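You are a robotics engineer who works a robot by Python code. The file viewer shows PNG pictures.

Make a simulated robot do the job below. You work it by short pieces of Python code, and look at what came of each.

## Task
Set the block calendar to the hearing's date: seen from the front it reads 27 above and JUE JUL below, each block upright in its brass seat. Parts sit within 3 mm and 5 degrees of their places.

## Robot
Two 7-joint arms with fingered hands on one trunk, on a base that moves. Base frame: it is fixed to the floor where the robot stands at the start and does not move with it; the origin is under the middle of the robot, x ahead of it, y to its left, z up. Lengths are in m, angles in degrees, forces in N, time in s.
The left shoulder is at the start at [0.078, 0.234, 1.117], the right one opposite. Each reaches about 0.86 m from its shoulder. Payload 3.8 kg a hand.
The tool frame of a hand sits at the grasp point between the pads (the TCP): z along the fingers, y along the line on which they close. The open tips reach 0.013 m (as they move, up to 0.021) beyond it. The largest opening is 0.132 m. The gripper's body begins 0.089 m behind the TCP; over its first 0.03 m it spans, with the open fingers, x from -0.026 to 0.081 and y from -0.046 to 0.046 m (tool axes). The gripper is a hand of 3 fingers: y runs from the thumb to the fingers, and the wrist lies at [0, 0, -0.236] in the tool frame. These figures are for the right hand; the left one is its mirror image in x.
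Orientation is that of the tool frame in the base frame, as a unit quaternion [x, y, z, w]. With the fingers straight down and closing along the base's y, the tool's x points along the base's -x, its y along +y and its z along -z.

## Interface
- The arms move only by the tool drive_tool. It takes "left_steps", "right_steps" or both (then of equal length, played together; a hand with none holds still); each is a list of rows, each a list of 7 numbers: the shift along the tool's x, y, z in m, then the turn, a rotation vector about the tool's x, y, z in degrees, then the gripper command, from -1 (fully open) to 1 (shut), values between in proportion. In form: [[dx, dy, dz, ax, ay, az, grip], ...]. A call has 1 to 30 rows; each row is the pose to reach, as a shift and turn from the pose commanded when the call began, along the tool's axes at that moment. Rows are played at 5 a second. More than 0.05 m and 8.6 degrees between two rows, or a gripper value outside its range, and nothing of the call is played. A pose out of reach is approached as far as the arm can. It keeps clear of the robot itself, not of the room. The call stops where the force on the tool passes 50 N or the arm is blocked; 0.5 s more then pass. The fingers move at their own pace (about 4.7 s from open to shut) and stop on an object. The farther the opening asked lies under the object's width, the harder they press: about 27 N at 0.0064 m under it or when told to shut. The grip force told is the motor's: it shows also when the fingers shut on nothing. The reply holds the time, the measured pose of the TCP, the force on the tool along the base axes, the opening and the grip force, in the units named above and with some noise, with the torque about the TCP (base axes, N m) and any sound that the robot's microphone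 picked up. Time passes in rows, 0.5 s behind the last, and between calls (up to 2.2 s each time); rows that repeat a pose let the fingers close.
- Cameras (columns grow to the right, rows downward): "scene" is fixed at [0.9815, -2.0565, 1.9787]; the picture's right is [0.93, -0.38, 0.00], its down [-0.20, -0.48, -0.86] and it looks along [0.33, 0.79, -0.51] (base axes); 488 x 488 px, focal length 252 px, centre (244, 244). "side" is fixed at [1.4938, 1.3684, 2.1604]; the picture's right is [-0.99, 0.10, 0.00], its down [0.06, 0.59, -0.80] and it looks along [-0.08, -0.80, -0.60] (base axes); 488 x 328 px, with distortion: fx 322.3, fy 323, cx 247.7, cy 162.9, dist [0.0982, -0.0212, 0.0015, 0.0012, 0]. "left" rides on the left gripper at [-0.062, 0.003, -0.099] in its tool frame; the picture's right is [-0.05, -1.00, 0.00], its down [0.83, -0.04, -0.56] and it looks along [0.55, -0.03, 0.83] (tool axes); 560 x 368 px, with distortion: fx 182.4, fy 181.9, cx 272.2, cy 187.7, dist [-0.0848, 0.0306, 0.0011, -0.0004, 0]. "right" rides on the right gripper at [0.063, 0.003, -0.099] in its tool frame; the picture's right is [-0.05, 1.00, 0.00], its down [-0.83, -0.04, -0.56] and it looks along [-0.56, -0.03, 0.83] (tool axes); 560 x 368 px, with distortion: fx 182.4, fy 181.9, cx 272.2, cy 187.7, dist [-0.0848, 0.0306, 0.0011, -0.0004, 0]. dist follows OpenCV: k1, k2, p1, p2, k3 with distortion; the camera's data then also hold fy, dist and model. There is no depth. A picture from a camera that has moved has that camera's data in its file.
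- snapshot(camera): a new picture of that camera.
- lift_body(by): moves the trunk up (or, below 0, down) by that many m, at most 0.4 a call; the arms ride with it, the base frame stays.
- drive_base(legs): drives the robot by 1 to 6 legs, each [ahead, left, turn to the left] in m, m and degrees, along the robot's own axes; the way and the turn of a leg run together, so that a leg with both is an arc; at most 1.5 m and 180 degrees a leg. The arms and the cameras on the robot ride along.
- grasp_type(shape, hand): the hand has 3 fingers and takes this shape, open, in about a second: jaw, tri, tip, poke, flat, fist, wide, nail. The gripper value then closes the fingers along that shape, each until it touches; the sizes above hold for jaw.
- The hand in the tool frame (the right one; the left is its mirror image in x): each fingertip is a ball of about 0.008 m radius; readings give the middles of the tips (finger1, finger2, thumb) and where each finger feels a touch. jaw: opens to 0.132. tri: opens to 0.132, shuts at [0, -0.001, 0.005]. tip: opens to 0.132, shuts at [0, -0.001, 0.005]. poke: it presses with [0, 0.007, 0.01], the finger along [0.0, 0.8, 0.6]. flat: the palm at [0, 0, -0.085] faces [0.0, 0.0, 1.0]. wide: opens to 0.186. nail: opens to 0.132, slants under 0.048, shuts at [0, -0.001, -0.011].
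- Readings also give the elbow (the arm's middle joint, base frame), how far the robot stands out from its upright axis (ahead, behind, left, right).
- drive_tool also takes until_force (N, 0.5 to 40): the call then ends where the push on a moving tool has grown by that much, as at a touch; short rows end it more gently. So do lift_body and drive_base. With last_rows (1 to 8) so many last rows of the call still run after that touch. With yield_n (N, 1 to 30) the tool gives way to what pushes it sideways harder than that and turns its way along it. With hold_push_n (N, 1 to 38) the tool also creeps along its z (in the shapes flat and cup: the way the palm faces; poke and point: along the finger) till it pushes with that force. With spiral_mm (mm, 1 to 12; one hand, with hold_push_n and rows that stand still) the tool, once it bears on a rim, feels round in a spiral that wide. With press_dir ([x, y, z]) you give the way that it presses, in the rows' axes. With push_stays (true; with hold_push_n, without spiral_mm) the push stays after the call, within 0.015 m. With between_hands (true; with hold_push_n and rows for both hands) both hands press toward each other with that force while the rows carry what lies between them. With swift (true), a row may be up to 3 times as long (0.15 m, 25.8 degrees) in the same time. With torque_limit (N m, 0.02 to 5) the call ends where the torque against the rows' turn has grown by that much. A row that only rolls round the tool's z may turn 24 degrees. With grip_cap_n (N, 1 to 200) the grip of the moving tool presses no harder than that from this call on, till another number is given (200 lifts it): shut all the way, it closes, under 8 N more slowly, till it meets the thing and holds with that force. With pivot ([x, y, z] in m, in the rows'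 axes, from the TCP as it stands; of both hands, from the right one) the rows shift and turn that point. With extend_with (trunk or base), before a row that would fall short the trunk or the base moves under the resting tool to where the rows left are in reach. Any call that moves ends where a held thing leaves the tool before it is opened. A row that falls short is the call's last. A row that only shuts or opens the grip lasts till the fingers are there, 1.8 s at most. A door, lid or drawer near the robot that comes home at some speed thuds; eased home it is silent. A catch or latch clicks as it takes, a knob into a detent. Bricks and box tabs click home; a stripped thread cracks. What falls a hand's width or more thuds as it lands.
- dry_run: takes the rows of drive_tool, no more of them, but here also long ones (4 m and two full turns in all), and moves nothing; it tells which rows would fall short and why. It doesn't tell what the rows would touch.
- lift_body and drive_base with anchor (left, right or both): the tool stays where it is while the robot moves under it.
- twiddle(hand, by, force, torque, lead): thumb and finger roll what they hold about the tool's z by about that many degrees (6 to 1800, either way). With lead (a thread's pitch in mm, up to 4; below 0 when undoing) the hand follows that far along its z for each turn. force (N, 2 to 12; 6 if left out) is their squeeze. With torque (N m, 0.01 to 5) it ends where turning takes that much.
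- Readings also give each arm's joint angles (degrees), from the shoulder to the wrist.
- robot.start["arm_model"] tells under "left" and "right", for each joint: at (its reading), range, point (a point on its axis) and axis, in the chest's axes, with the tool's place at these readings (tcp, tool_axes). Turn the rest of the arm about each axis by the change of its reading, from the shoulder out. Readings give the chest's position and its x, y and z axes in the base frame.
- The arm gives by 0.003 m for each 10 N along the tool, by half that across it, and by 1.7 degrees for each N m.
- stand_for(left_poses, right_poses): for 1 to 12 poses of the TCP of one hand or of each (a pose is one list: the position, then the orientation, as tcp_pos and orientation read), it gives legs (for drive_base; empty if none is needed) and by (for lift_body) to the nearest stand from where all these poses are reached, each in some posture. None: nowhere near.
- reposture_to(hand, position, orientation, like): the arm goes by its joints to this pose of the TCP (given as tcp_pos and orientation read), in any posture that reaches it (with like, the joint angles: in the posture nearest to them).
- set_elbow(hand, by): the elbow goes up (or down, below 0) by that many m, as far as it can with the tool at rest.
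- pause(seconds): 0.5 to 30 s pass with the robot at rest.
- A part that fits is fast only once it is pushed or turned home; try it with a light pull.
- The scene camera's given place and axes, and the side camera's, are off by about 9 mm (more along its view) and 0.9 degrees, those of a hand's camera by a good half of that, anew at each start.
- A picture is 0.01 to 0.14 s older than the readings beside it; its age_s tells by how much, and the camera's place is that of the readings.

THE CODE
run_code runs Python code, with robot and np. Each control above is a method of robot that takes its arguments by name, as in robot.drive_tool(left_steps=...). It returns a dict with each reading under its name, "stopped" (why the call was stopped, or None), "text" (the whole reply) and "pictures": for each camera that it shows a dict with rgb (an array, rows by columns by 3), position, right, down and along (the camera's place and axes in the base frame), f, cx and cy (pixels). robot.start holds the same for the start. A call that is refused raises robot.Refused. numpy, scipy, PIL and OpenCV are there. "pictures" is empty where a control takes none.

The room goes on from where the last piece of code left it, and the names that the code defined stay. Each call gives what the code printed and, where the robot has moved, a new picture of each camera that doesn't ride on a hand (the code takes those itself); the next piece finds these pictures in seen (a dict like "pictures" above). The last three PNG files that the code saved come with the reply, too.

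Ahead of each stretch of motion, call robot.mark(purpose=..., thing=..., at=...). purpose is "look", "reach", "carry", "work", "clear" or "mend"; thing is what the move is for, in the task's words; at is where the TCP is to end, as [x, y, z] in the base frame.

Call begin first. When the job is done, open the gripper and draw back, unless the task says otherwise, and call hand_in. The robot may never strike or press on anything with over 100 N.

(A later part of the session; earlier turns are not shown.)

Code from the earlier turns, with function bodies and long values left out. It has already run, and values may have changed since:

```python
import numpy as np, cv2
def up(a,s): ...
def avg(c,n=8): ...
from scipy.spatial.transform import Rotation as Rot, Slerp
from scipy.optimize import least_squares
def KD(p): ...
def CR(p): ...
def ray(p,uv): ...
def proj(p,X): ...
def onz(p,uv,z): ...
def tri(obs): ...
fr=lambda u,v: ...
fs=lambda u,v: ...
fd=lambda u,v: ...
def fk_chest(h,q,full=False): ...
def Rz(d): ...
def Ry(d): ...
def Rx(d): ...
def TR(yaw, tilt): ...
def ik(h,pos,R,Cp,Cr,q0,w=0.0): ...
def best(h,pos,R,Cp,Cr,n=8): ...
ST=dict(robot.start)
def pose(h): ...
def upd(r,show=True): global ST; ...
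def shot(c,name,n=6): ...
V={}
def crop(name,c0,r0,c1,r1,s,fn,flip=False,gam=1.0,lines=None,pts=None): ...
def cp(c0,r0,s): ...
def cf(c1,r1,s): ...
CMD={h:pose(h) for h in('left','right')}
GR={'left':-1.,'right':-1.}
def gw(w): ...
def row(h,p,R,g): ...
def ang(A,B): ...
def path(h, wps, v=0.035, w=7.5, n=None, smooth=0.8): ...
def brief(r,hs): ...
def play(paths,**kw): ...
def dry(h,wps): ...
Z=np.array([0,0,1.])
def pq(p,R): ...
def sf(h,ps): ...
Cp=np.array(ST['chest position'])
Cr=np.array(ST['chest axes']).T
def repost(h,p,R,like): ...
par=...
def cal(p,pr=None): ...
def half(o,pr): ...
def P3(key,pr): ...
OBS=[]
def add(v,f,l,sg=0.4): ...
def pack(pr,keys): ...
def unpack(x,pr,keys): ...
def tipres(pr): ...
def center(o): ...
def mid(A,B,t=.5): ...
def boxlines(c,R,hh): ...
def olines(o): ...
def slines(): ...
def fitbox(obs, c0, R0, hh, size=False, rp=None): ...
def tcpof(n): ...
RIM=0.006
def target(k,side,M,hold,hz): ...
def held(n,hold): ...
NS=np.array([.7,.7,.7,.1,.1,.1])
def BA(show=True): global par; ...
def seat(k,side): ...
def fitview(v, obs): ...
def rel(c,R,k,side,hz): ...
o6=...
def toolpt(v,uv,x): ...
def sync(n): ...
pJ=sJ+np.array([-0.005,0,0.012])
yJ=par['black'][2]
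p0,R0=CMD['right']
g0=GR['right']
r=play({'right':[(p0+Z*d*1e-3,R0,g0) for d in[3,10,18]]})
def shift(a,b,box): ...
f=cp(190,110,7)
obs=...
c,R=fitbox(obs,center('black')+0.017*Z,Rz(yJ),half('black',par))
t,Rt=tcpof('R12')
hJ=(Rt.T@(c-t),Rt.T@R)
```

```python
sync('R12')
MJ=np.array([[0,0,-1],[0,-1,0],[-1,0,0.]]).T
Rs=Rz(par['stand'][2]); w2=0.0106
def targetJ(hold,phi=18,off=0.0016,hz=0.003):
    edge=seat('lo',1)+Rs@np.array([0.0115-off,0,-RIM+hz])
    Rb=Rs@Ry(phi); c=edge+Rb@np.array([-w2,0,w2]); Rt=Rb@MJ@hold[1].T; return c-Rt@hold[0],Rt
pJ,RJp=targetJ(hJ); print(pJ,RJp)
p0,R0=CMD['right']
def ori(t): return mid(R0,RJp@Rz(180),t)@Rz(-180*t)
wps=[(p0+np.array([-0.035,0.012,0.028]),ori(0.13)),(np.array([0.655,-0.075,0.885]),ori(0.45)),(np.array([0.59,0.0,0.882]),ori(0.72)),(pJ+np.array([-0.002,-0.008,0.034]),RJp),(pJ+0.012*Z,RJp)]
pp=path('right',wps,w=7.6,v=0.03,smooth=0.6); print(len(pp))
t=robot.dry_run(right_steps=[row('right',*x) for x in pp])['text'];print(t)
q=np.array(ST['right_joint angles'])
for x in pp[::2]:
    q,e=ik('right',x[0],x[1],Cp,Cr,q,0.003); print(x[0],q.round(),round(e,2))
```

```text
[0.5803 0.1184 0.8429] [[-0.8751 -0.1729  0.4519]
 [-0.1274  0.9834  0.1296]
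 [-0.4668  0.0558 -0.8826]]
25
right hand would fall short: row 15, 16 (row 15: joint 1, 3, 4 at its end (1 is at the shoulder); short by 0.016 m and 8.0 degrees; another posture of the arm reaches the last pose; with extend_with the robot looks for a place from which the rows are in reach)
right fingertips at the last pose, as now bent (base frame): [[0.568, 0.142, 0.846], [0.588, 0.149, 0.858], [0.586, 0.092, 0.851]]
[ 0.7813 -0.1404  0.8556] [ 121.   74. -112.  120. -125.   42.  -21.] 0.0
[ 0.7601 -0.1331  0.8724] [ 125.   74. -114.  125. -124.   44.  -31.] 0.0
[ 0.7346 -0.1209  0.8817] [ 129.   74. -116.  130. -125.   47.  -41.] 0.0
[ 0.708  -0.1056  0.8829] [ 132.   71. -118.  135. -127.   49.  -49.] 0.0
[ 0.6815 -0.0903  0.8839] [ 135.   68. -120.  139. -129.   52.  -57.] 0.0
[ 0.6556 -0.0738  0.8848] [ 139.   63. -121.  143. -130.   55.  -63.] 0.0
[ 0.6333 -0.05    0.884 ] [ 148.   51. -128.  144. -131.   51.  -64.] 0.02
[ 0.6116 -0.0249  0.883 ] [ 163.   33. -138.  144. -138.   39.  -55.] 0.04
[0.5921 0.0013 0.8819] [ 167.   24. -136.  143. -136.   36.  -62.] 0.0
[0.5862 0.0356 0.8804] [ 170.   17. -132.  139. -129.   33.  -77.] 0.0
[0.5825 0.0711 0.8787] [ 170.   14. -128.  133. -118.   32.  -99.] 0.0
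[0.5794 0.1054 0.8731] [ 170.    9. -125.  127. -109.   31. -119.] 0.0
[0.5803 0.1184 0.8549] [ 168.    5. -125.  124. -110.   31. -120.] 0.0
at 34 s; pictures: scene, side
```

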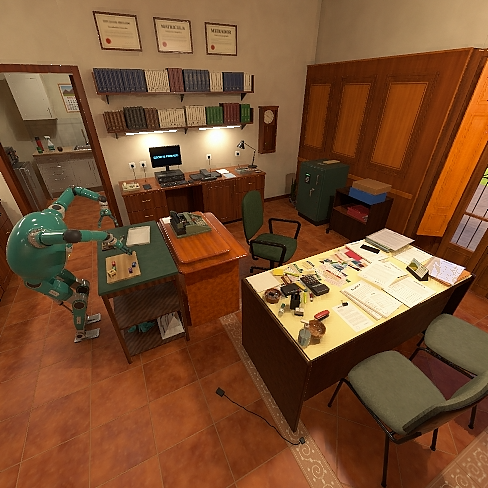

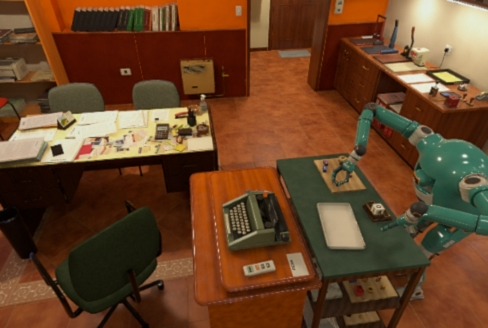

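```python
wps=[(p0+np.array([-0.025,0.02,0.028]),ori(0.13)),(np.array([0.68,-0.045,0.888]),Ry(8)@ori(0.45)),(np.array([0.60,0.035,0.888]),Ry(10)@ori(0.74)),(pJ+np.array([-0.003,-0.008,0.034]),RJp),(pJ+0.012*Z,RJp)]
pp=path('right',wps,w=7.6,v=0.03,smooth=0.6); print(len(pp))
def handpts(w):
    y=w/2+0.008; P_=[]
    for x,sg in[(0.012,1),(-0.012,1),(0,-1)]:
        a=np.array([x,sg*y,0.005]);b=np.array([x,sg*(y+(0.013 if sg>0 else 0.0095)),-0.014]);c=np.array([x,sg*((0.043 if sg>0 else 0.049)+0.2*y),-0.047]);d=np.array([x,sg*0.035,-0.1])
        for A,B,r_ in[(a,b,.009),(b,c,.0105),(c,d,.012)]:
            for s in np.linspace(0,1,6): P_.append([*(A+(B-A)*s),r_])
    P_+=[[0.063,0,-0.105,0.02]]
    return np.array(P_)
def boxdist(P_,c,R,hh):
    d=np.abs((P_-c)@R)-hh; return np.linalg.norm(np.maximum(d,0),axis=1)+np.minimum(d.max(1),0)
OB={'A':(seat('up',1)+Z*(0.0215-RIM),Rs,np.ones(3)*0.022),'step':((seat('up',1)+seat('up',-1))/2-Z*0.02,Rs,np.array([0.027,0.054,0.02])),
 'low':((seat('lo',1)+seat('lo',-1))/2-Z*0.01,Rs,np.array([0.0145,0.0525,0.01])),'board':(np.array([0.725,-0.267,0.8056]),Rs,np.array([0.11,0.17,0.01])),'purple':(np.array([0.785,-0.375,0.826]),Rz(3),half('red',par))}
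for o in['red','green','blue','B']: OB[o]=(center(o),Rz(par[o][2]),half(o,par))
def clear(pp,skip=(),extra=None):
    out={}
    for k,b in OB.items():
        if k in skip: continue
        m=[]
        for p,R,g_ in pp:
            H=handpts(0.066*(1-g_))
            if extra is not None: H=np.vstack([H,extra])
            m.append((boxdist(p+H[:,:3]@R.T,*b)-H[:,3]).min())
        out[k]=(round(min(m)*1000,1),int(np.argmin(m)))
    return out
cl=clear(pp,extra=[[*(hJ[0]+hJ[1]@[0,s,0]),0.015] for s in(-.02,0,.02)]);print(cl)
t=robot.dry_run(right_steps=[row('right',*x) for x in pp])['text'];print(t)
if t.startswith('every') and cl['A'][0]>8:
    r=play({'right':pp})
    shot('right','R14');shot('left','L14')
    shift('R12','R14',(243,160,292,193))
    crop(cal('R14'),150,90,420,270,4,'r.png',lines=boxlines(*held('R14',hJ),half('black',par))+slines(),gam=.7)
    crop('R14',150,90,350,250,6,'a.png',gam=.7)
    crop('L14',220,180,310,270,12,'l.png',gam=.6)
```

```text
26
{'A': (np.float64(8.7), 20), 'step': (np.float64(14.4), 25), 'low': (np.float64(7.4), 25), 'board': (np.float64(13.2), 0), 'purple': (np.float64(153.1), 0), 'red': (np.float64(93.4), 0), 'green': (np.float64(123.3), 0), 'blue': (np.float64(94.3), 0), 'B': (np.float64(168.6), 0)}
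every row is in reach
right fingertips at the last pose, as now bent (base frame): [[0.568, 0.142, 0.846], [0.588, 0.149, 0.858], [0.586, 0.092, 0.851]]
t 39.1 stopped None
right pos [0.5803 0.117  0.8556] err mm [-0.0347 -1.3917  0.679 ] rot err [ 0.23  0.19 -0.  ]
   right_wrist_force: [0.1, 1.1, 0.6]
   right_torque: [-0.01, 0.04, -0.02]
   right_grip_width: 0.0388
   right_grip_force: 7.9
   right_shape: tip
   right_fingertips: [[0.0115, 0.025, 0.0043], [-0.012, 0.0298, 0.0048], [0.0003, -0.027, 0.0035]]
   right_touch: [[0.0077, 0.0247, 0.0122], [-0.0118, 0.0228, 0.0047], [0.0002, -0.0198, 0.0039]]
   right_joint angles: [149.7, 16.6, -112.4, 124.8, -111.1, 53.6, -131.1]
   right_elbow: [0.559, -0.0905, 1.2889]
   right joints allow a turn about the tool's z of: [340.0, -50.0]
   robot x, y, heading: [0.2262, 0.0307, 0.0]
   chest position: [0.2593, 0.0306, 1.1049]
R12 R14 cc 0.837 shift px [ 0.0395 -0.4354] deg -0.05879117
at 39 s; pictures: scene, side, r.png, a.png, l.png
```

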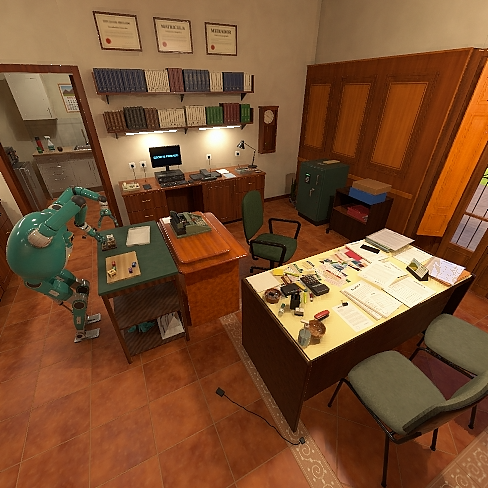

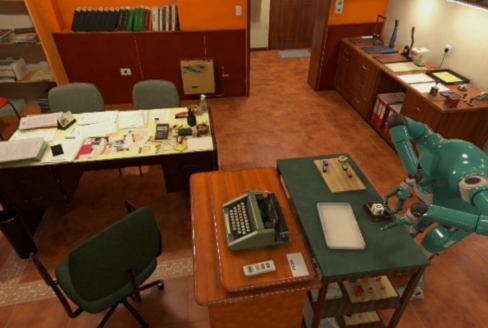

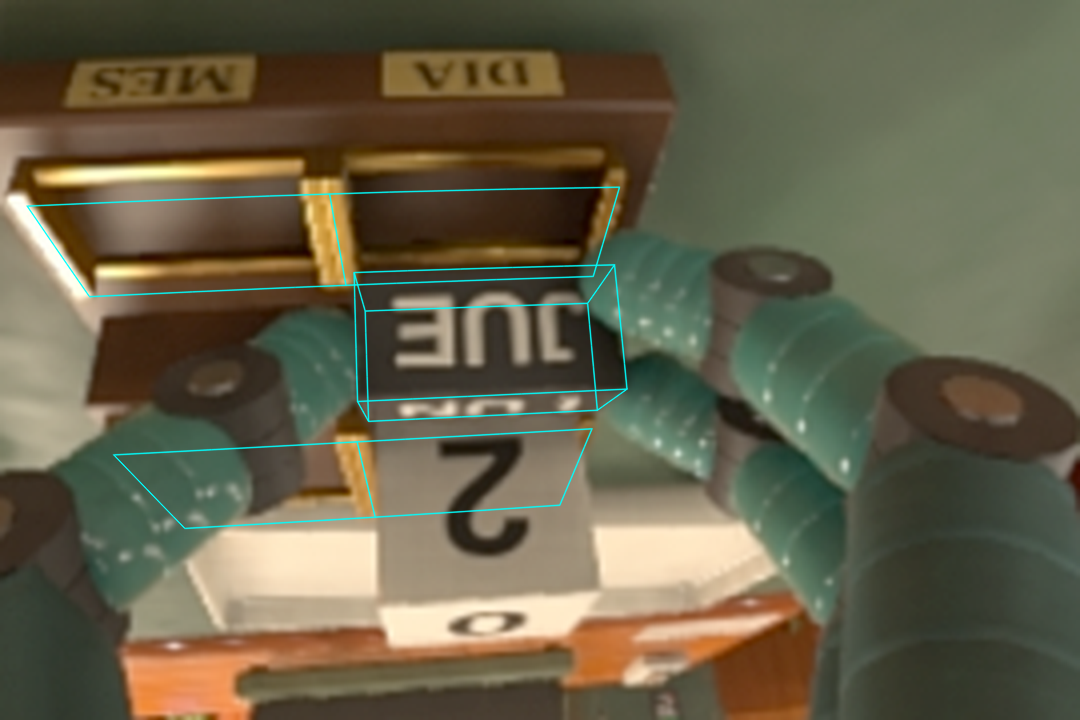

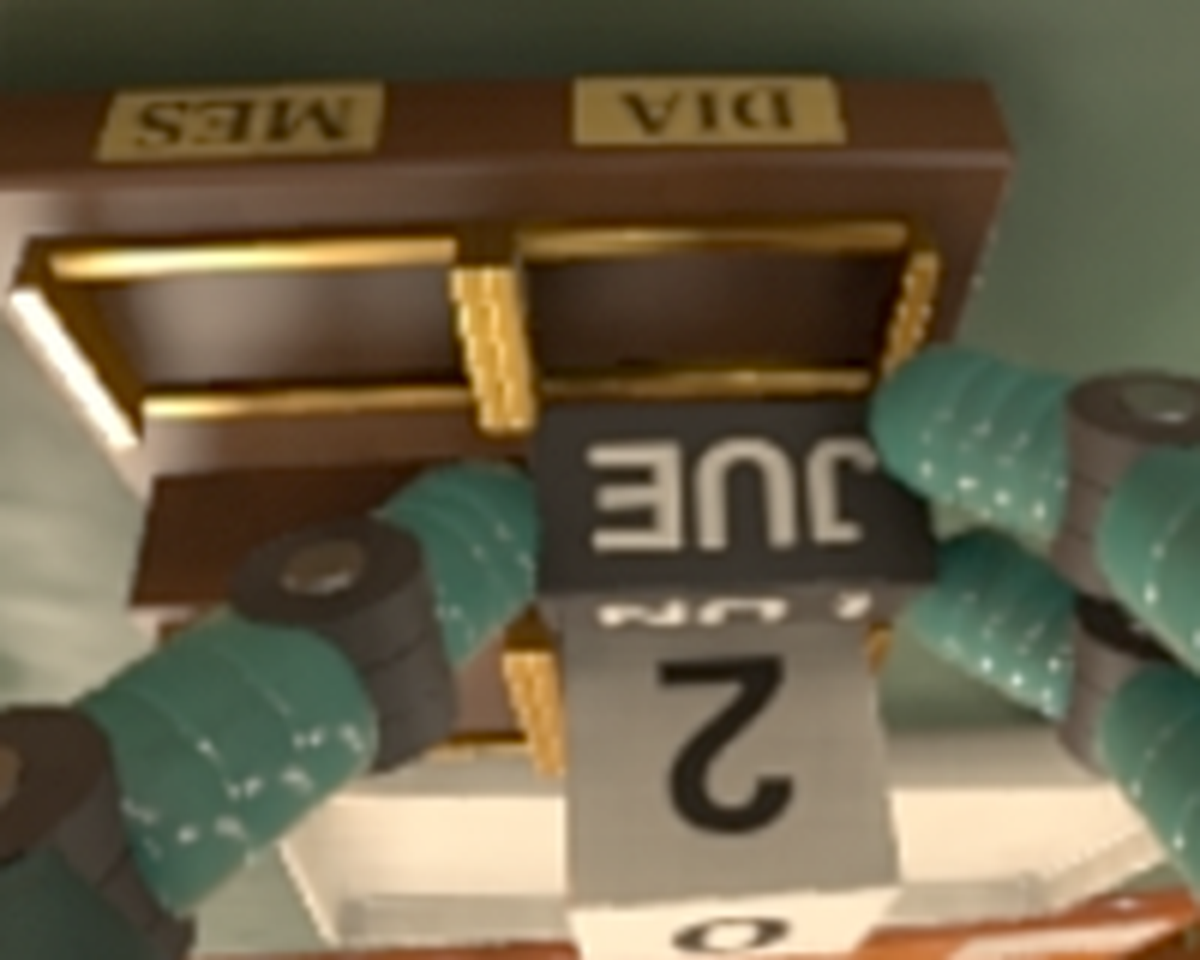

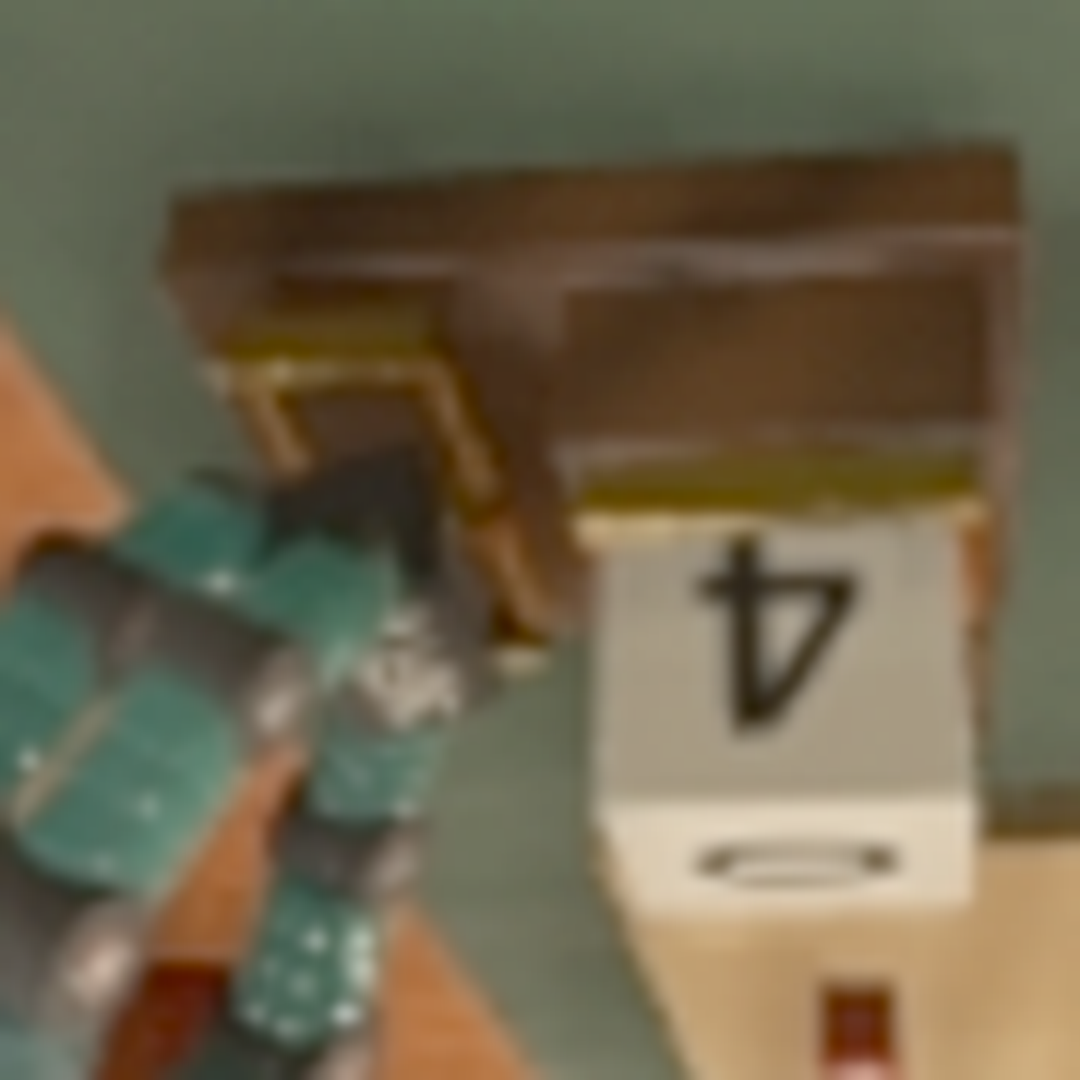

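```python
# detailed stand model (mm, stand frame: origin middle of lower seats, z from lower floor)
sp={'pose':np.array([0.586,0.0945,0.8195,4.0]),'g':np.array([12.9,24.25,59.6,50.6,3.2,6.0,2.0,24.0])}
def SW(v,sp_): return sp_['pose'][:3]+np.array(v)@Rz(sp_['pose'][3]).T*1e-3
def sgeo(key,g_):
    al,au,off,pit,t,hs,hf,dz=g_; kind,k=key[:2]; a_,x0,z0=(al,0,0) if k=='lo' else (au,off,dz)
    if kind=='side': return [[x0-a_,key[2]*pit,z0+hs],[x0+a_,key[2]*pit,z0+hs]]
    if kind=='fb': return [[x0+key[2]*a_,-pit,z0+hf],[x0+key[2]*a_,pit,z0+hf]]
    if kind=='end': return [[x0+key[2]*(a_+t/2),key[3]*pit,z0+hs]]
    if kind=='foot': return [[x0+key[2]*(a_+t/2),key[3]*pit,z0]]
    if kind=='top': return [[x0+key[2]*a_,key[3]*pit,z0+hs]]
def dist_line(pv,A,B,uv):
    o,d=ray(pv,uv); n=np.cross(A-o,B-o); return np.array([n@d/np.linalg.norm(n)*pv['f']])
def sres(pv,key,uv,sp_):
    X=SW(sgeo(key,sp_['g']),sp_)
    return dist_line(pv,X[0],X[1],uv) if len(X)==2 else proj(pv,X)[0]-uv
SO=[]
for v,k,uv,sg in OBS+[('R6',k,uv,.3) for k,uv in o6]:
    if k[0] in('lo','up'):
        if v=='L3': SO.append((v,('top',*k),uv,.5))
        elif v=='R5' and k==('up',1,-1): continue
        else: SO+= [(v,('side',k[0],k[2]),uv,sg),(v,('fb',k[0],k[1]),uv,sg)]
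f=cp(150,90,6)
SO+=[('R14',k,f(*u),.3) for k,u in[(('end','lo',-1,0),(483,267)),(('end','lo',1,0),(508,432)),(('end','lo',-1,-1),(25,290)),(('end','lo',1,-1),(125,445)),(('end','lo',-1,1),(925,255)),(('foot','lo',-1,0),(486,223)),
 (('fb','lo',-1),(70,267)),(('fb','lo',-1),(440,250)),(('fb','lo',-1),(600,243)),(('fb','lo',-1),(880,236)),(('fb','lo',1),(160,408)),(('fb','lo',1),(400,397)),(('fb','lo',1),(700,381)),(('fb','lo',1),(850,378)),(('side','lo',1),(902,345))]]
f=cp(215,105,6)
SO+=[('R6',k,f(*u),.3) for k,u in[(('end','lo',-1,1),(206,981)),(('end','lo',1,1),(205,780)),(('end','lo',-1,0),(545,967)),(('end','lo',1,0),(539,768)),(('end','up',1,-1),(879,236)),(('end','up',-1,1),(165,646))]]
SO+=[('R7',k,f(*u),.3) for k,u in[(('end','lo',-1,1),(197,982)),(('end','lo',1,1),(194,776)),(('end','lo',-1,0),(551,971)),(('end','lo',1,0),(543,763)),(('end','up',1,-1),(903,206)),(('end','up',-1,1),(152,633)),(('fb','lo',-1),(260,965)),(('fb','lo',-1),(780,938)),(('fb','up',1),(850,234)),(('fb','up',1),(620,241))]]
def SBA():
    global sp
    views=sorted({o[0] for o in SO}); al={**sp,**{'n_'+v:par.get('n_'+v,np.zeros(6)) for v in views}}; keys=list(al)
    def f(x):
        q=unpack(x,al,keys); pr={**par,**q}; pv={v:cal(v,pr) for v in views}
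        return np.concatenate([sres(pv[v],k,uv,q)/sg for v,k,uv,sg in SO]+[q['n_'+v]/NS for v in views])
    r=least_squares(f,pack(al,keys),loss='soft_l1',x_scale='jac',max_nfev=25); q=unpack(r.x,al,keys)
    print('rms',np.sqrt(np.mean(r.fun**2)))
    for k in keys:
        print(k,q[k]); (sp if k in sp else par)[k]=q[k]
SBA()
crop('R14',232,145,315,205,13,'a.png',gam=.55)
```

```text
rms 1364306.1122517947
pose [   706.4343   -276.0367    -31.608  280410.9192]
g [   394463.5092    426239.4018   5631839.4338    689546.9953   -757991.3551    -32419.4303 -11268242.7666    704045.5628]
n_L0 [  340230.4872   593208.4179 -1356530.4073    16980.0424    13974.0077     3829.9556]
n_L1 [    -440.9441 -2525831.8729 -1571397.926    175917.584     13511.6403   -43108.8097]
n_L3 [ 1947487.423   -191822.64   -1285213.7162    -4676.8793    12481.6743    87289.9274]
n_R1 [-152409.2739 -546796.17   -751309.5804   56477.5699   45492.4997 -197304.2498]
n_R14 [ -62822.1734 -324961.3755 -151506.9481   18398.2581   -4997.205     3638.8201]
n_R5 [ -292168.3439 -4300381.978  -1854462.3121    95353.4038     1330.7029   -48186.0497]
n_R6 [-11892733.5437    784994.1269    -31659.6934    -12907.6376     -5936.0048     -6320.5159]
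n_R7 [ -412345.8104 -1169106.206   -704613.8673    58535.4381    -6318.9105   -41352.8861]
at 39 s; pictures: a.png
```

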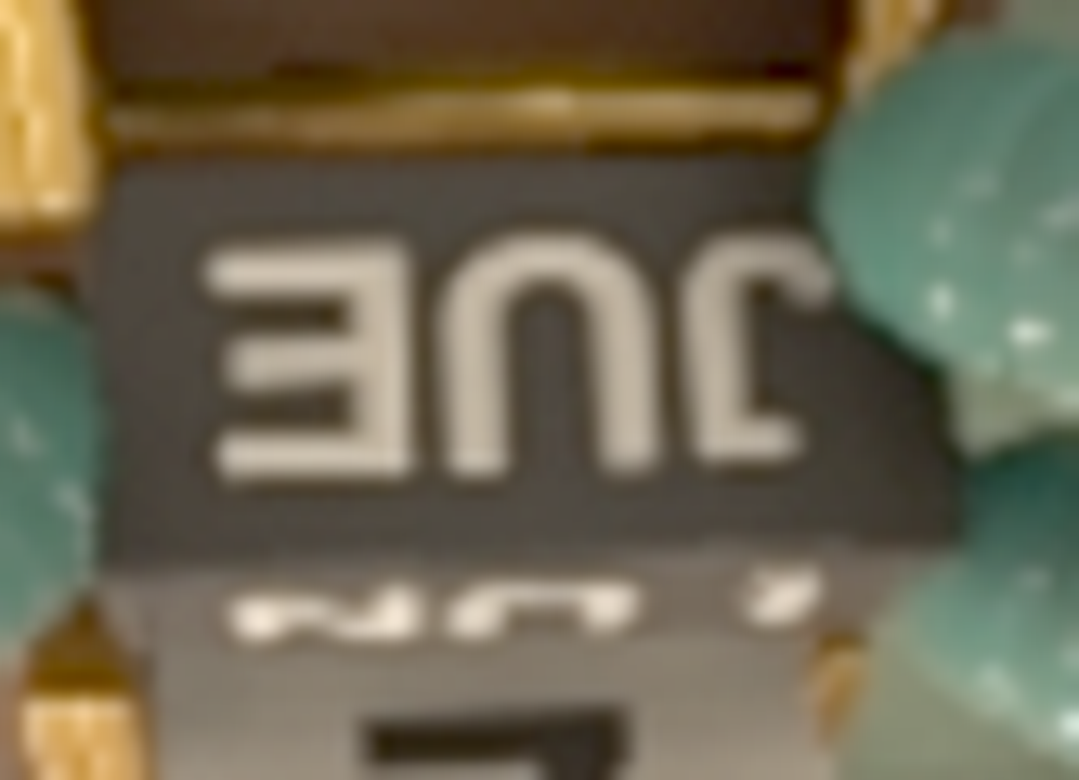

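```python
sp0={'pose':np.array([0.586,0.0945,0.8195,4.0]),'g':np.array([12.9,24.25,59.6,50.6,3.2,6.0,2.0,24.0])}
sp={k:v.copy() for k,v in sp0.items()}
for v in {o[0] for o in SO}: par['n_'+v]=np.zeros(6)
def SBA():
    views=sorted({o[0] for o in SO}); al={**sp,**{'n_'+v:par.get('n_'+v,np.zeros(6)) for v in views}}; keys=list(al)
    x0=pack(al,keys); sc=np.ones(len(x0)); sc[:3]=1e-3
    def f(x):
        q=unpack(x0+x*sc,al,keys); pr={**par,**q}; pv={v:cal(v,pr) for v in views}
        return np.concatenate([sres(pv[v],k,uv,q)/sg for v,k,uv,sg in SO]+[q['n_'+v]/NS for v in views]+[(q['g']-sp0['g'])/2])
    r=least_squares(f,np.zeros(len(x0)),max_nfev=25); q=unpack(x0+r.x*sc,al,keys)
    rms=np.sqrt(np.mean(r.fun**2));print('rms',rms,'max',np.abs(r.fun).max())
    if rms<3:
        for k in keys:
            print(k,q[k]); (sp if k in sp else par)[k]=q[k]
SBA()
def slines():
    al,au,off,pit,t,hs,hf,dz=sp['g'];L=[]
    for k in('lo','up'):
        for i in(-1,1): L.append(tuple(SW(sgeo(('fb',k,i),sp['g']),sp)))
        for j in(-1,0,1): L.append(tuple(SW(sgeo(('side',k,j),sp['g']),sp)))
    return L
def floor(k,side):
    al,au,off,pit,t,hs,hf,dz=sp['g']; return SW([0 if k=='lo' else off,side*(pit+1.85)/2,0 if k=='lo' else dz],sp)
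Rs=Rz(sp['pose'][3])
def fixL(n):
    for k in('position','right','down','along'): V[n][k]=V['L3'][k]
    par['n_'+n]=par['n_L3'].copy(); shift('L3',n,(228,185,312,206))
fixL('L14')
f=cp(232,145,13); fl=cp(220,180,12)
c0,R0=held('R14',hJ); hb=half('black',par)
obs=[('R14',k,f(*u)) for k,u in[((-1,-1,-1),(82,168)),((-1,-1,1),(99,582)),((-1,1,1),(968,543)),((1,-1,1),(140,655)),((1,1,1),(872,628))]]
obsL=[('L14',k,fl(*u)) for k,u in[((1,1,-1),(410,448)),((1,1,1),(448,578))]]
def corners(c,R,hh,k,side):
    for s in[(1,1,-1),(1,-1,-1),(-1,1,-1),(-1,-1,-1)]: print('   ',s,(Rs.T@(c+R@(hh*s)-floor(k,side))*1000).round(2))
    print('    turn',Rot.from_matrix(Rs.T@R).as_euler('yxz',degrees=True).round(2),'(pitch,roll,yaw)')
corners(c0,R0@MJ.T,hb,'lo',1)
c,R=fitbox(obs,c0,R0@MJ.T,hb,rp=2);corners(c,R,hb,'lo',1)
c,R=fitbox(obs+obsL,c0,R0@MJ.T,hb,rp=2);corners(c,R,hb,'lo',1)
crop(cal('R14'),150,90,350,250,6,'r.png',lines=boxlines(c,R,hb)+slines(),gam=.7)
crop(cal('L14'),220,180,310,270,12,'l.png',lines=boxlines(c,R,hb)+slines(),gam=.6)
```

```text
rms 0.8132161492585267 max 2.769713782800428
pose [0.5849 0.0941 0.8182 4.0043]
g [13.0135 24.1794 60.0775 50.2469  3.1106  7.2117  2.2813 24.8378]
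n_L0 [ 0.3484  0.2322  0.5753 -0.0533  0.0351  0.0236]
n_L1 [ 0.7732 -0.6158  0.5487  0.1046  0.0917  0.0127]
n_L3 [-0.5404  0.0163 -0.509   0.0184 -0.0605  0.0174]
n_R1 [-0.2089  0.0515  0.1966 -0.0157 -0.0449 -0.0181]
n_R14 [ 0.3706  0.5649  0.519  -0.0116  0.0258  0.1755]
n_R5 [-0.5078  0.1555  0.0522  0.0049 -0.0065 -0.0387]
n_R6 [-0.3523  0.3934 -0.7639 -0.0224 -0.0522 -0.0071]
n_R7 [ 0.3406 -0.6276  0.0545 -0.0382 -0.0113 -0.0185]
L3 L14 cc 0.916 shift px [-0.0582  0.0499] deg 0.26375002
    (1, 1, -1) [ 9.6  21.32 16.89]
    (1, -1, -1) [  9.67 -21.56  16.62]
    (-1, 1, -1) [-10.54  21.25  23.44]
    (-1, -1, -1) [-10.47 -21.63  23.18]
    turn [18.03  0.35  0.1 ] (pitch,roll,yaw)
shift mm [ 1.5282  0.6425 -0.1634] turn [ 0.5969 -1.477   0.2146] res [ 0.46  0.16 -0.21 -0.02 -0.07  0.09 -0.42  0.13  0.23 -0.4   0.12 -0.3   0.04]
    (1, 1, -1) [11.43 22.   17.09]
    (1, -1, -1) [ 11.68 -20.88  16.46]
    (-1, 1, -1) [-8.88 21.79 23.11]
    (-1, -1, -1) [ -8.63 -21.09  22.48]
    turn [16.51  0.84  0.33] (pitch,roll,yaw)
shift mm [0.9938 0.5829 0.1057] turn [ 0.6133 -1.1512  0.3449] res [ 0.31  0.06 -0.35  0.09  0.12  0.15 -0.46  0.08  0.42 -0.49  0.25 -0.5   0.1   0.43  0.12 -0.23  0.07]
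    (1, 1, -1) [10.77 22.   17.33]
    (1, -1, -1) [ 11.12 -20.88  16.68]
    (-1, 1, -1) [-9.5  21.74 23.47]
    (-1, -1, -1) [ -9.16 -21.13  22.81]
    turn [16.83  0.88  0.46] (pitch,roll,yaw)
at 39 s; pictures: r.png, l.png
```

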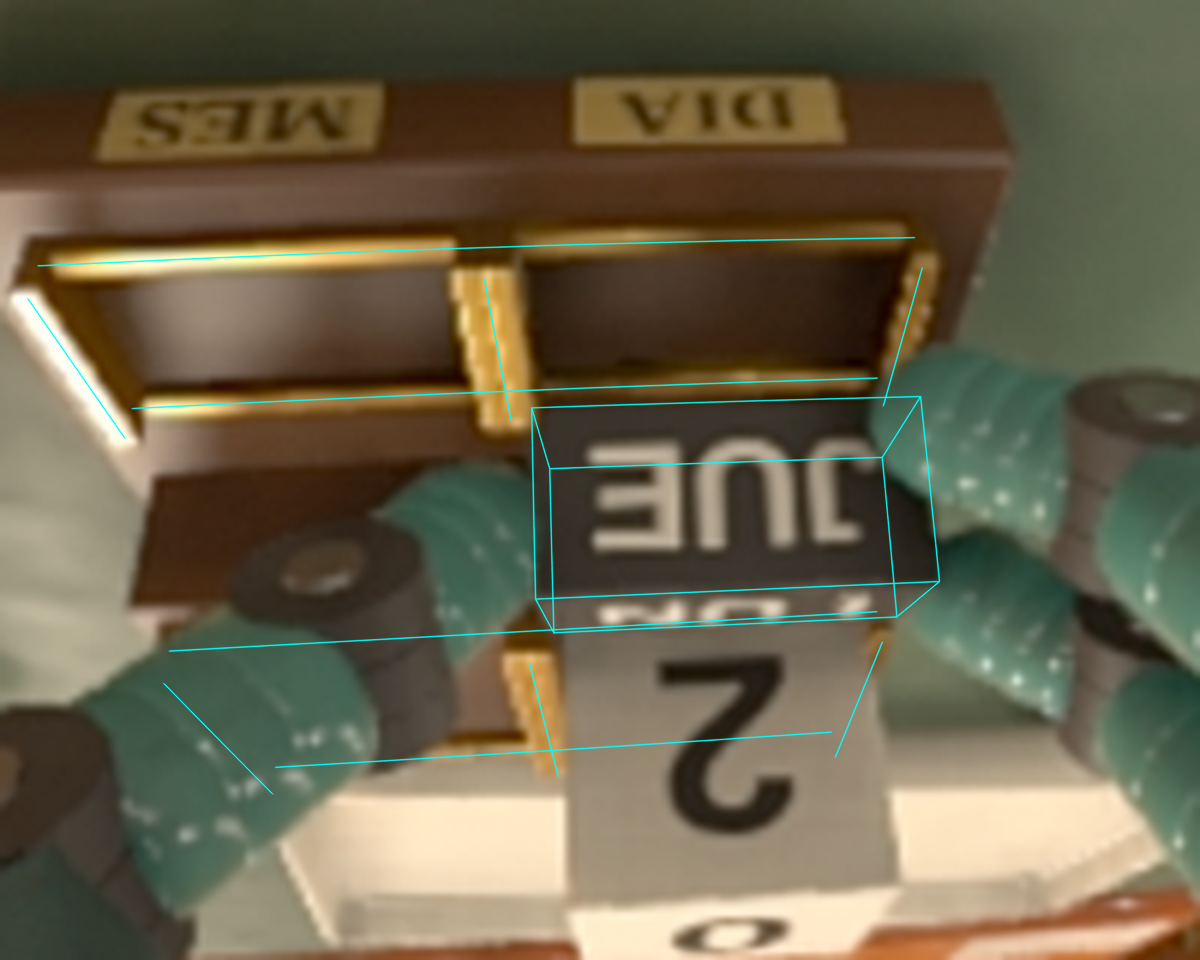

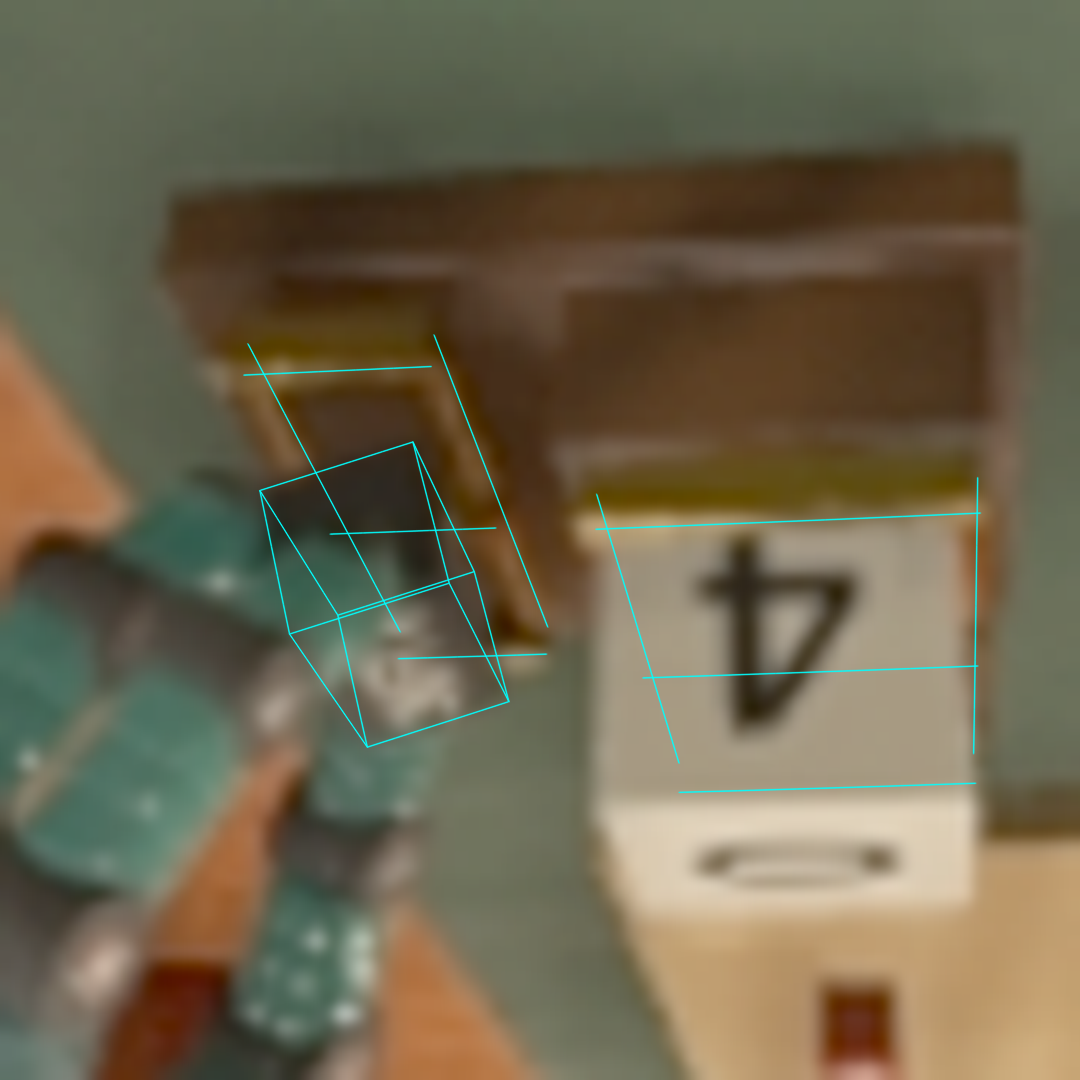

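```python
def moveobj(pivot,dR,dp,t=1.0):
    p0,R0=CMD['right']; Q=Rot.from_rotvec(Rot.from_matrix(dR).as_rotvec()*t).as_matrix()
    return pivot+Q@(p0-pivot)+dp,Q@R0,GR['right']
edge=c+R@(hb*[1,0,-1])
dR=Rs@Ry(25)@(Rs@Rot.from_euler('yxz',[17,0.7,0.35],degrees=True).as_matrix()).T
d=Rs@np.array([-0.0009,-0.0005,0])
pp=[moveobj(edge,dR,d*t-Z*z*1e-3,t) for t,z in[(.25,1.5),(.65,4.5),(.9,7),(1,8.5)]]
r=play({'right':pp},until_force=2.5)
shot('right','R15');shot('left','L15');fixL('L15')
shift('R14','R15',(243,160,292,193))
crop('R15',140,90,340,250,6,'a.png',gam=.7)
crop('L15',220,180,310,270,12,'l.png',gam=.6)
```

```text
t 40.2 stopped None
right pos [0.5829 0.118  0.8496] err mm [ 0.5819 -0.3561  1.4246] rot err [ 0.46 -0.18  0.28]
   right_wrist_force: [0.6, -0.2, -0.2]
   right_torque: [0.0, 0.03, 0.0]
   right_grip_width: 0.0388
   right_grip_force: 8.3
   right_shape: tip
   right_fingertips: [[0.0115, 0.025, 0.0043], [-0.012, 0.0298, 0.0048], [0.0003, -0.027, 0.0035]]
   right_touch: [[0.0078, 0.024, 0.0118], [-0.0111, 0.0242, 0.0052], [0.0006, -0.0199, 0.0048]]
   right_joint angles: [147.5, 19.6, -112.4, 120.5, -101.1, 48.3, -143.6]
   right_elbow: [0.5688, -0.1098, 1.2848]
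   right joints allow a turn about the tool's z of: [340.0, -30.0]
   robot x, y, heading: [0.2262, 0.0307, 0.0]
   chest position: [0.2594, 0.0306, 1.1048]
L3 L15 cc 0.916 shift px [ 0.0216 -0.1832] deg 0.5276521
R14 R15 cc 0.983 shift px [ 0.0137 -0.0057] deg 0.15818742
at 40 s; pictures: scene, side, a.png, l.png
```

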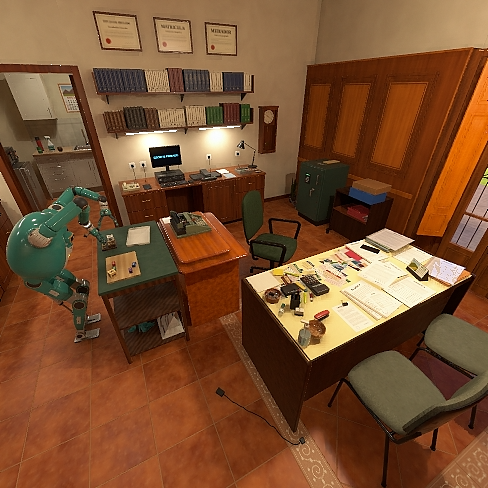

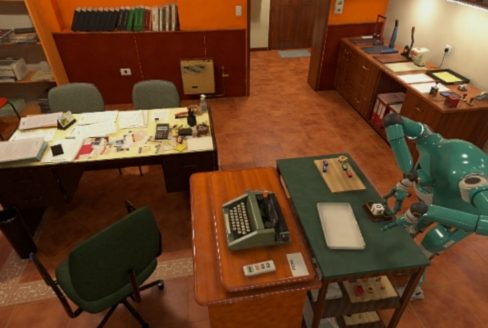

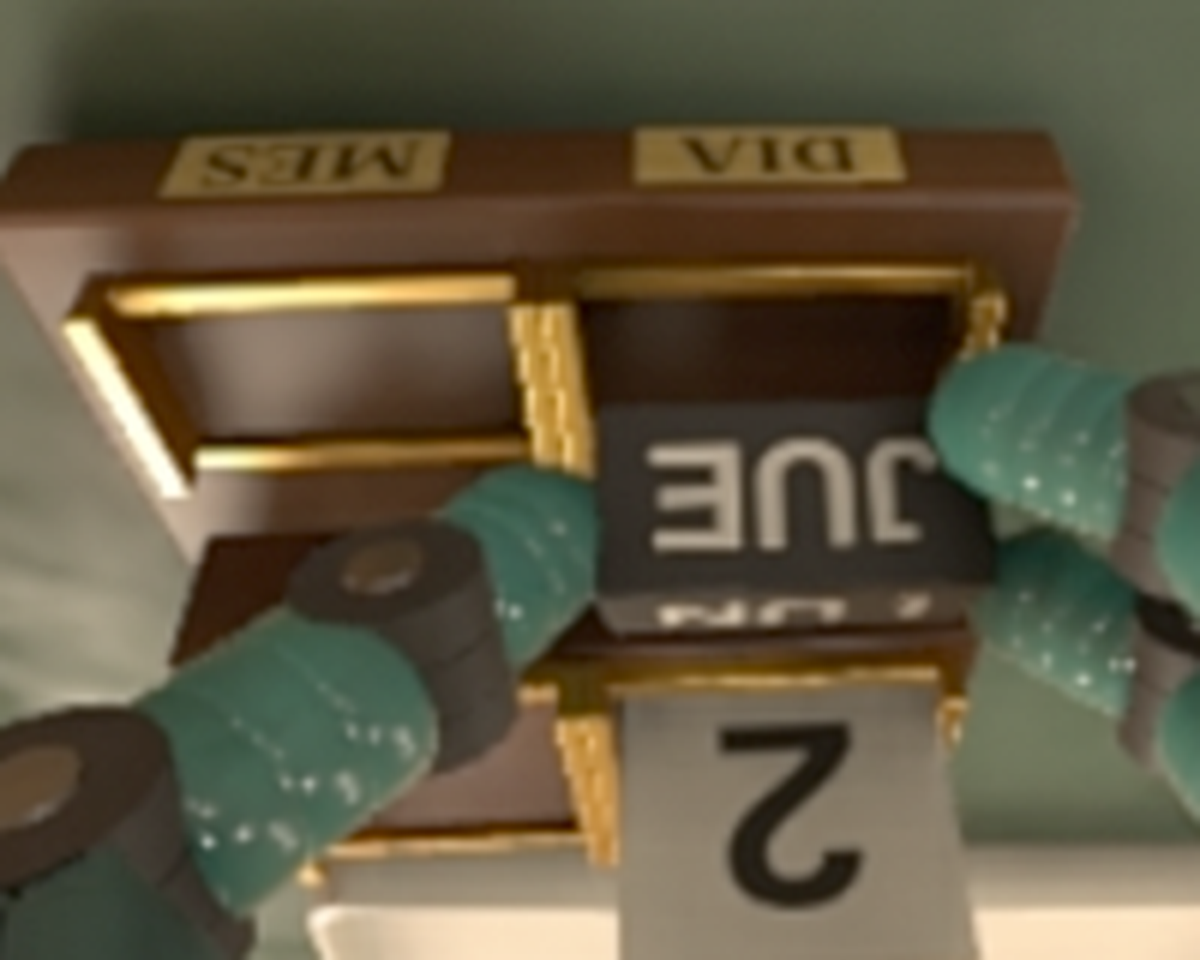

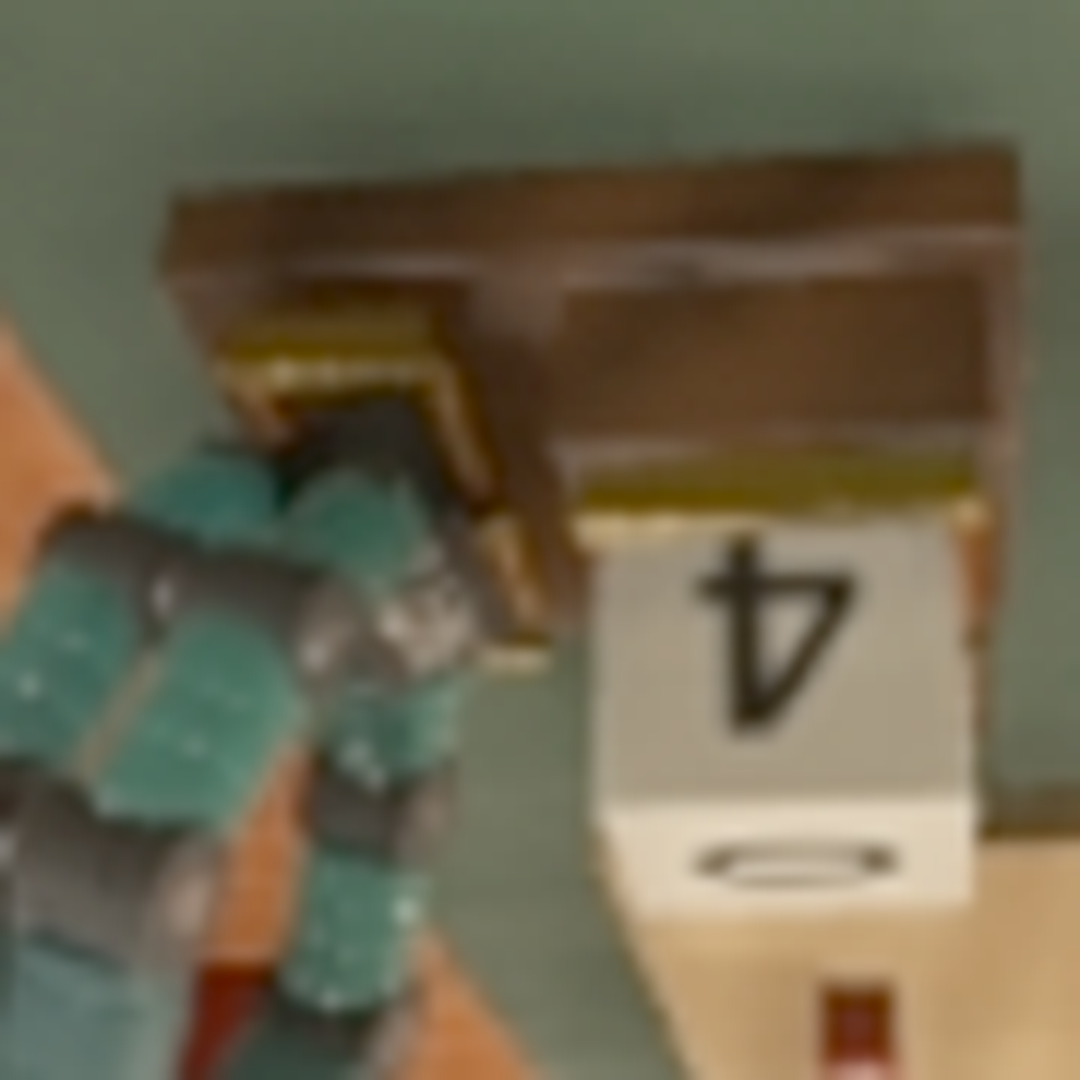

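```python
def incam(v,c,R):
    p=cal(v); C=CR(p); return C.T@(c-p['position']),C.T@R
def fromcam(v,h):
    p=cal(v); C=CR(p); return p['position']+C@h[0],C@h[1]
hcJ=incam('R14',c,R)
def fitS(v,ob):
    def f(x):
        pv=cal(v,{**par,'n_'+v:x}); return np.concatenate([sres(pv,k,uv,sp)/.3 for k,uv in ob]+[x/NS])
    r=least_squares(f,np.zeros(6)); par['n_'+v]=r.x; print(v,r.x,'res px',(r.fun[:-6]*.3).round(1))
f=cp(140,90,6)
fitS('R15',[(k,f(*u)) for k,u in[(('end','lo',-1,0),(541,305)),(('end','lo',-1,-1),(79,320)),(('end','lo',1,-1),(177,496)),(('end','lo',-1,1),(991,294)),(('foot','lo',-1,0),(545,262)),(('side','lo',0),(562,455)),
(('fb','lo',-1),(130,301)),(('fb','lo',-1),(495,289)),(('fb','lo',-1),(650,283)),(('fb','lo',-1),(940,279)),(('fb','lo',1),(215,460)),(('fb','lo',1),(480,450)),(('end','up',-1,0),(583,716)),(('end','up',-1,1),(953,700)),(('fb','up',-1),(850,679))]])
c,R=fromcam('R15',hcJ);corners(c,R,hb,'lo',1)
crop(cal('L15'),220,180,310,270,12,'l.png',lines=boxlines(c,R,hb)+slines(),gam=.6)
```

```text
R15 [ 0.6925  0.3532 -0.2803 -0.0622  0.0935  0.041 ] res px [-0.1 -0.3 -0.3 -0.1  0.7 -0.  -0.7  0.1 -0.1  0.1  0.6  0.1  0.2 -0.1  0.   0.2  0.3 -0.2  0.7  0.4  0.1 -0.3]
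    (1, 1, -1) [ 9.93 22.36  9.66]
    (1, -1, -1) [ 10.25 -20.51   9.44]
    (-1, 1, -1) [-9.33 22.17 18.48]
    (-1, -1, -1) [ -9.   -20.71  18.27]
    turn [24.62  0.29  0.43] (pitch,roll,yaw)
at 40 s; pictures: l.png
```

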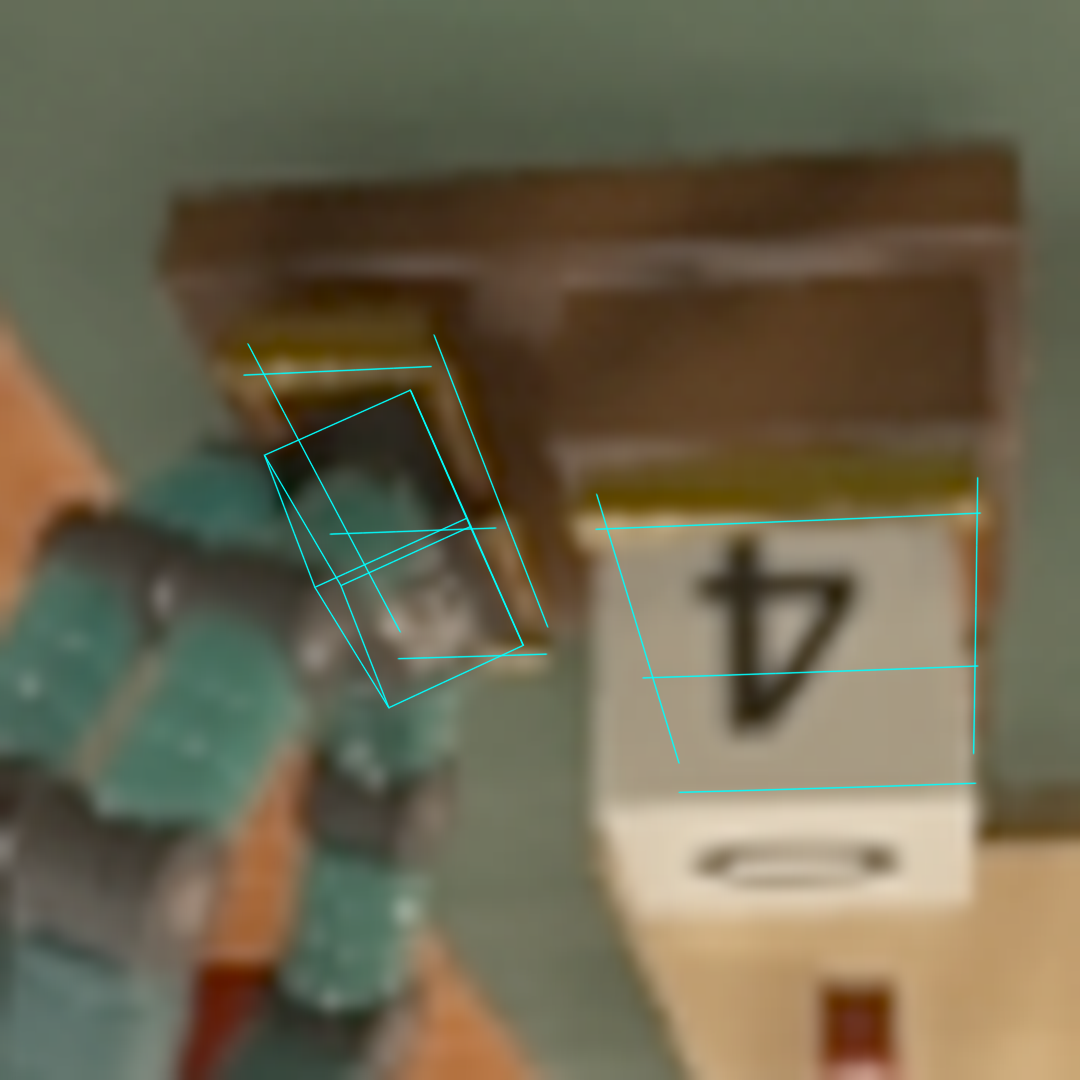

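```python
edge=c+R@(hb*[1,0,-1]); dR=Rs@Rz(-0.4)@Ry(0.5)@Rs.T; d=Rs@np.array([0.0,-0.0010,0])
pp=[moveobj(edge,dR,d*t-Z*z*1e-3,t) for t,z in[(1,0.6),(1,1.8),(1,3.2),(1,5),(1,6.5),(1,7.6),(1,8.4),(1,9)]]
r=play({'right':pp},until_force=2)
shot('right','R16');shot('left','L16');fixL('L16')
shift('R14','R16',(243,160,292,193))
crop('R16',140,90,340,250,6,'a.png',gam=.7)
crop('L16',220,180,310,270,12,'l.png',gam=.6)
```

```text
t 41.9 stopped stopped in row 6 (right hand): the force on the tool changed by as much as was asked; the commanded pose now lies on the row's line, as far along as the tool got
right pos [0.5819 0.1177 0.8428] err mm [-0.6436  0.2548  3.5295] rot err [ 0.23  0.04 -0.15]
   right_wrist_force: [0.4, -0.2, 0.1]
   right_torque: [0.04, 0.04, -0.01]
   right_grip_width: 0.0388
   right_grip_force: 8.7
   right_shape: tip
   right_fingertips: [[0.0115, 0.025, 0.0043], [-0.012, 0.0298, 0.0048], [0.0003, -0.027, 0.0035]]
   right_touch: [[0.0081, 0.0241, 0.0121], [-0.0106, 0.0236, 0.0051], [0.0001, -0.02, 0.0042]]
   right_joint angles: [146.7, 19.2, -112.6, 119.7, -100.7, 48.3, -143.6]
   right_elbow: [0.5715, -0.1073, 1.2807]
   right joints allow a turn about the tool's z of: [340.0, -30.0]
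   robot x, y, heading: [0.2262, 0.0307, 0.0]
   chest position: [0.2593, 0.0306, 1.1048]
   stopped in row 6 (right hand): the force on the tool changed by as much as was asked; the commanded pose now lies on the row's line, as far along as the tool got
L3 L16 cc 0.917 shift px [ 0.0594 -0.2284] deg 0.57744765
R14 R16 cc 0.971 shift px [0.1302 0.0118] deg 0.46377948
at 42 s; pictures: scene, side, a.png, l.png
```

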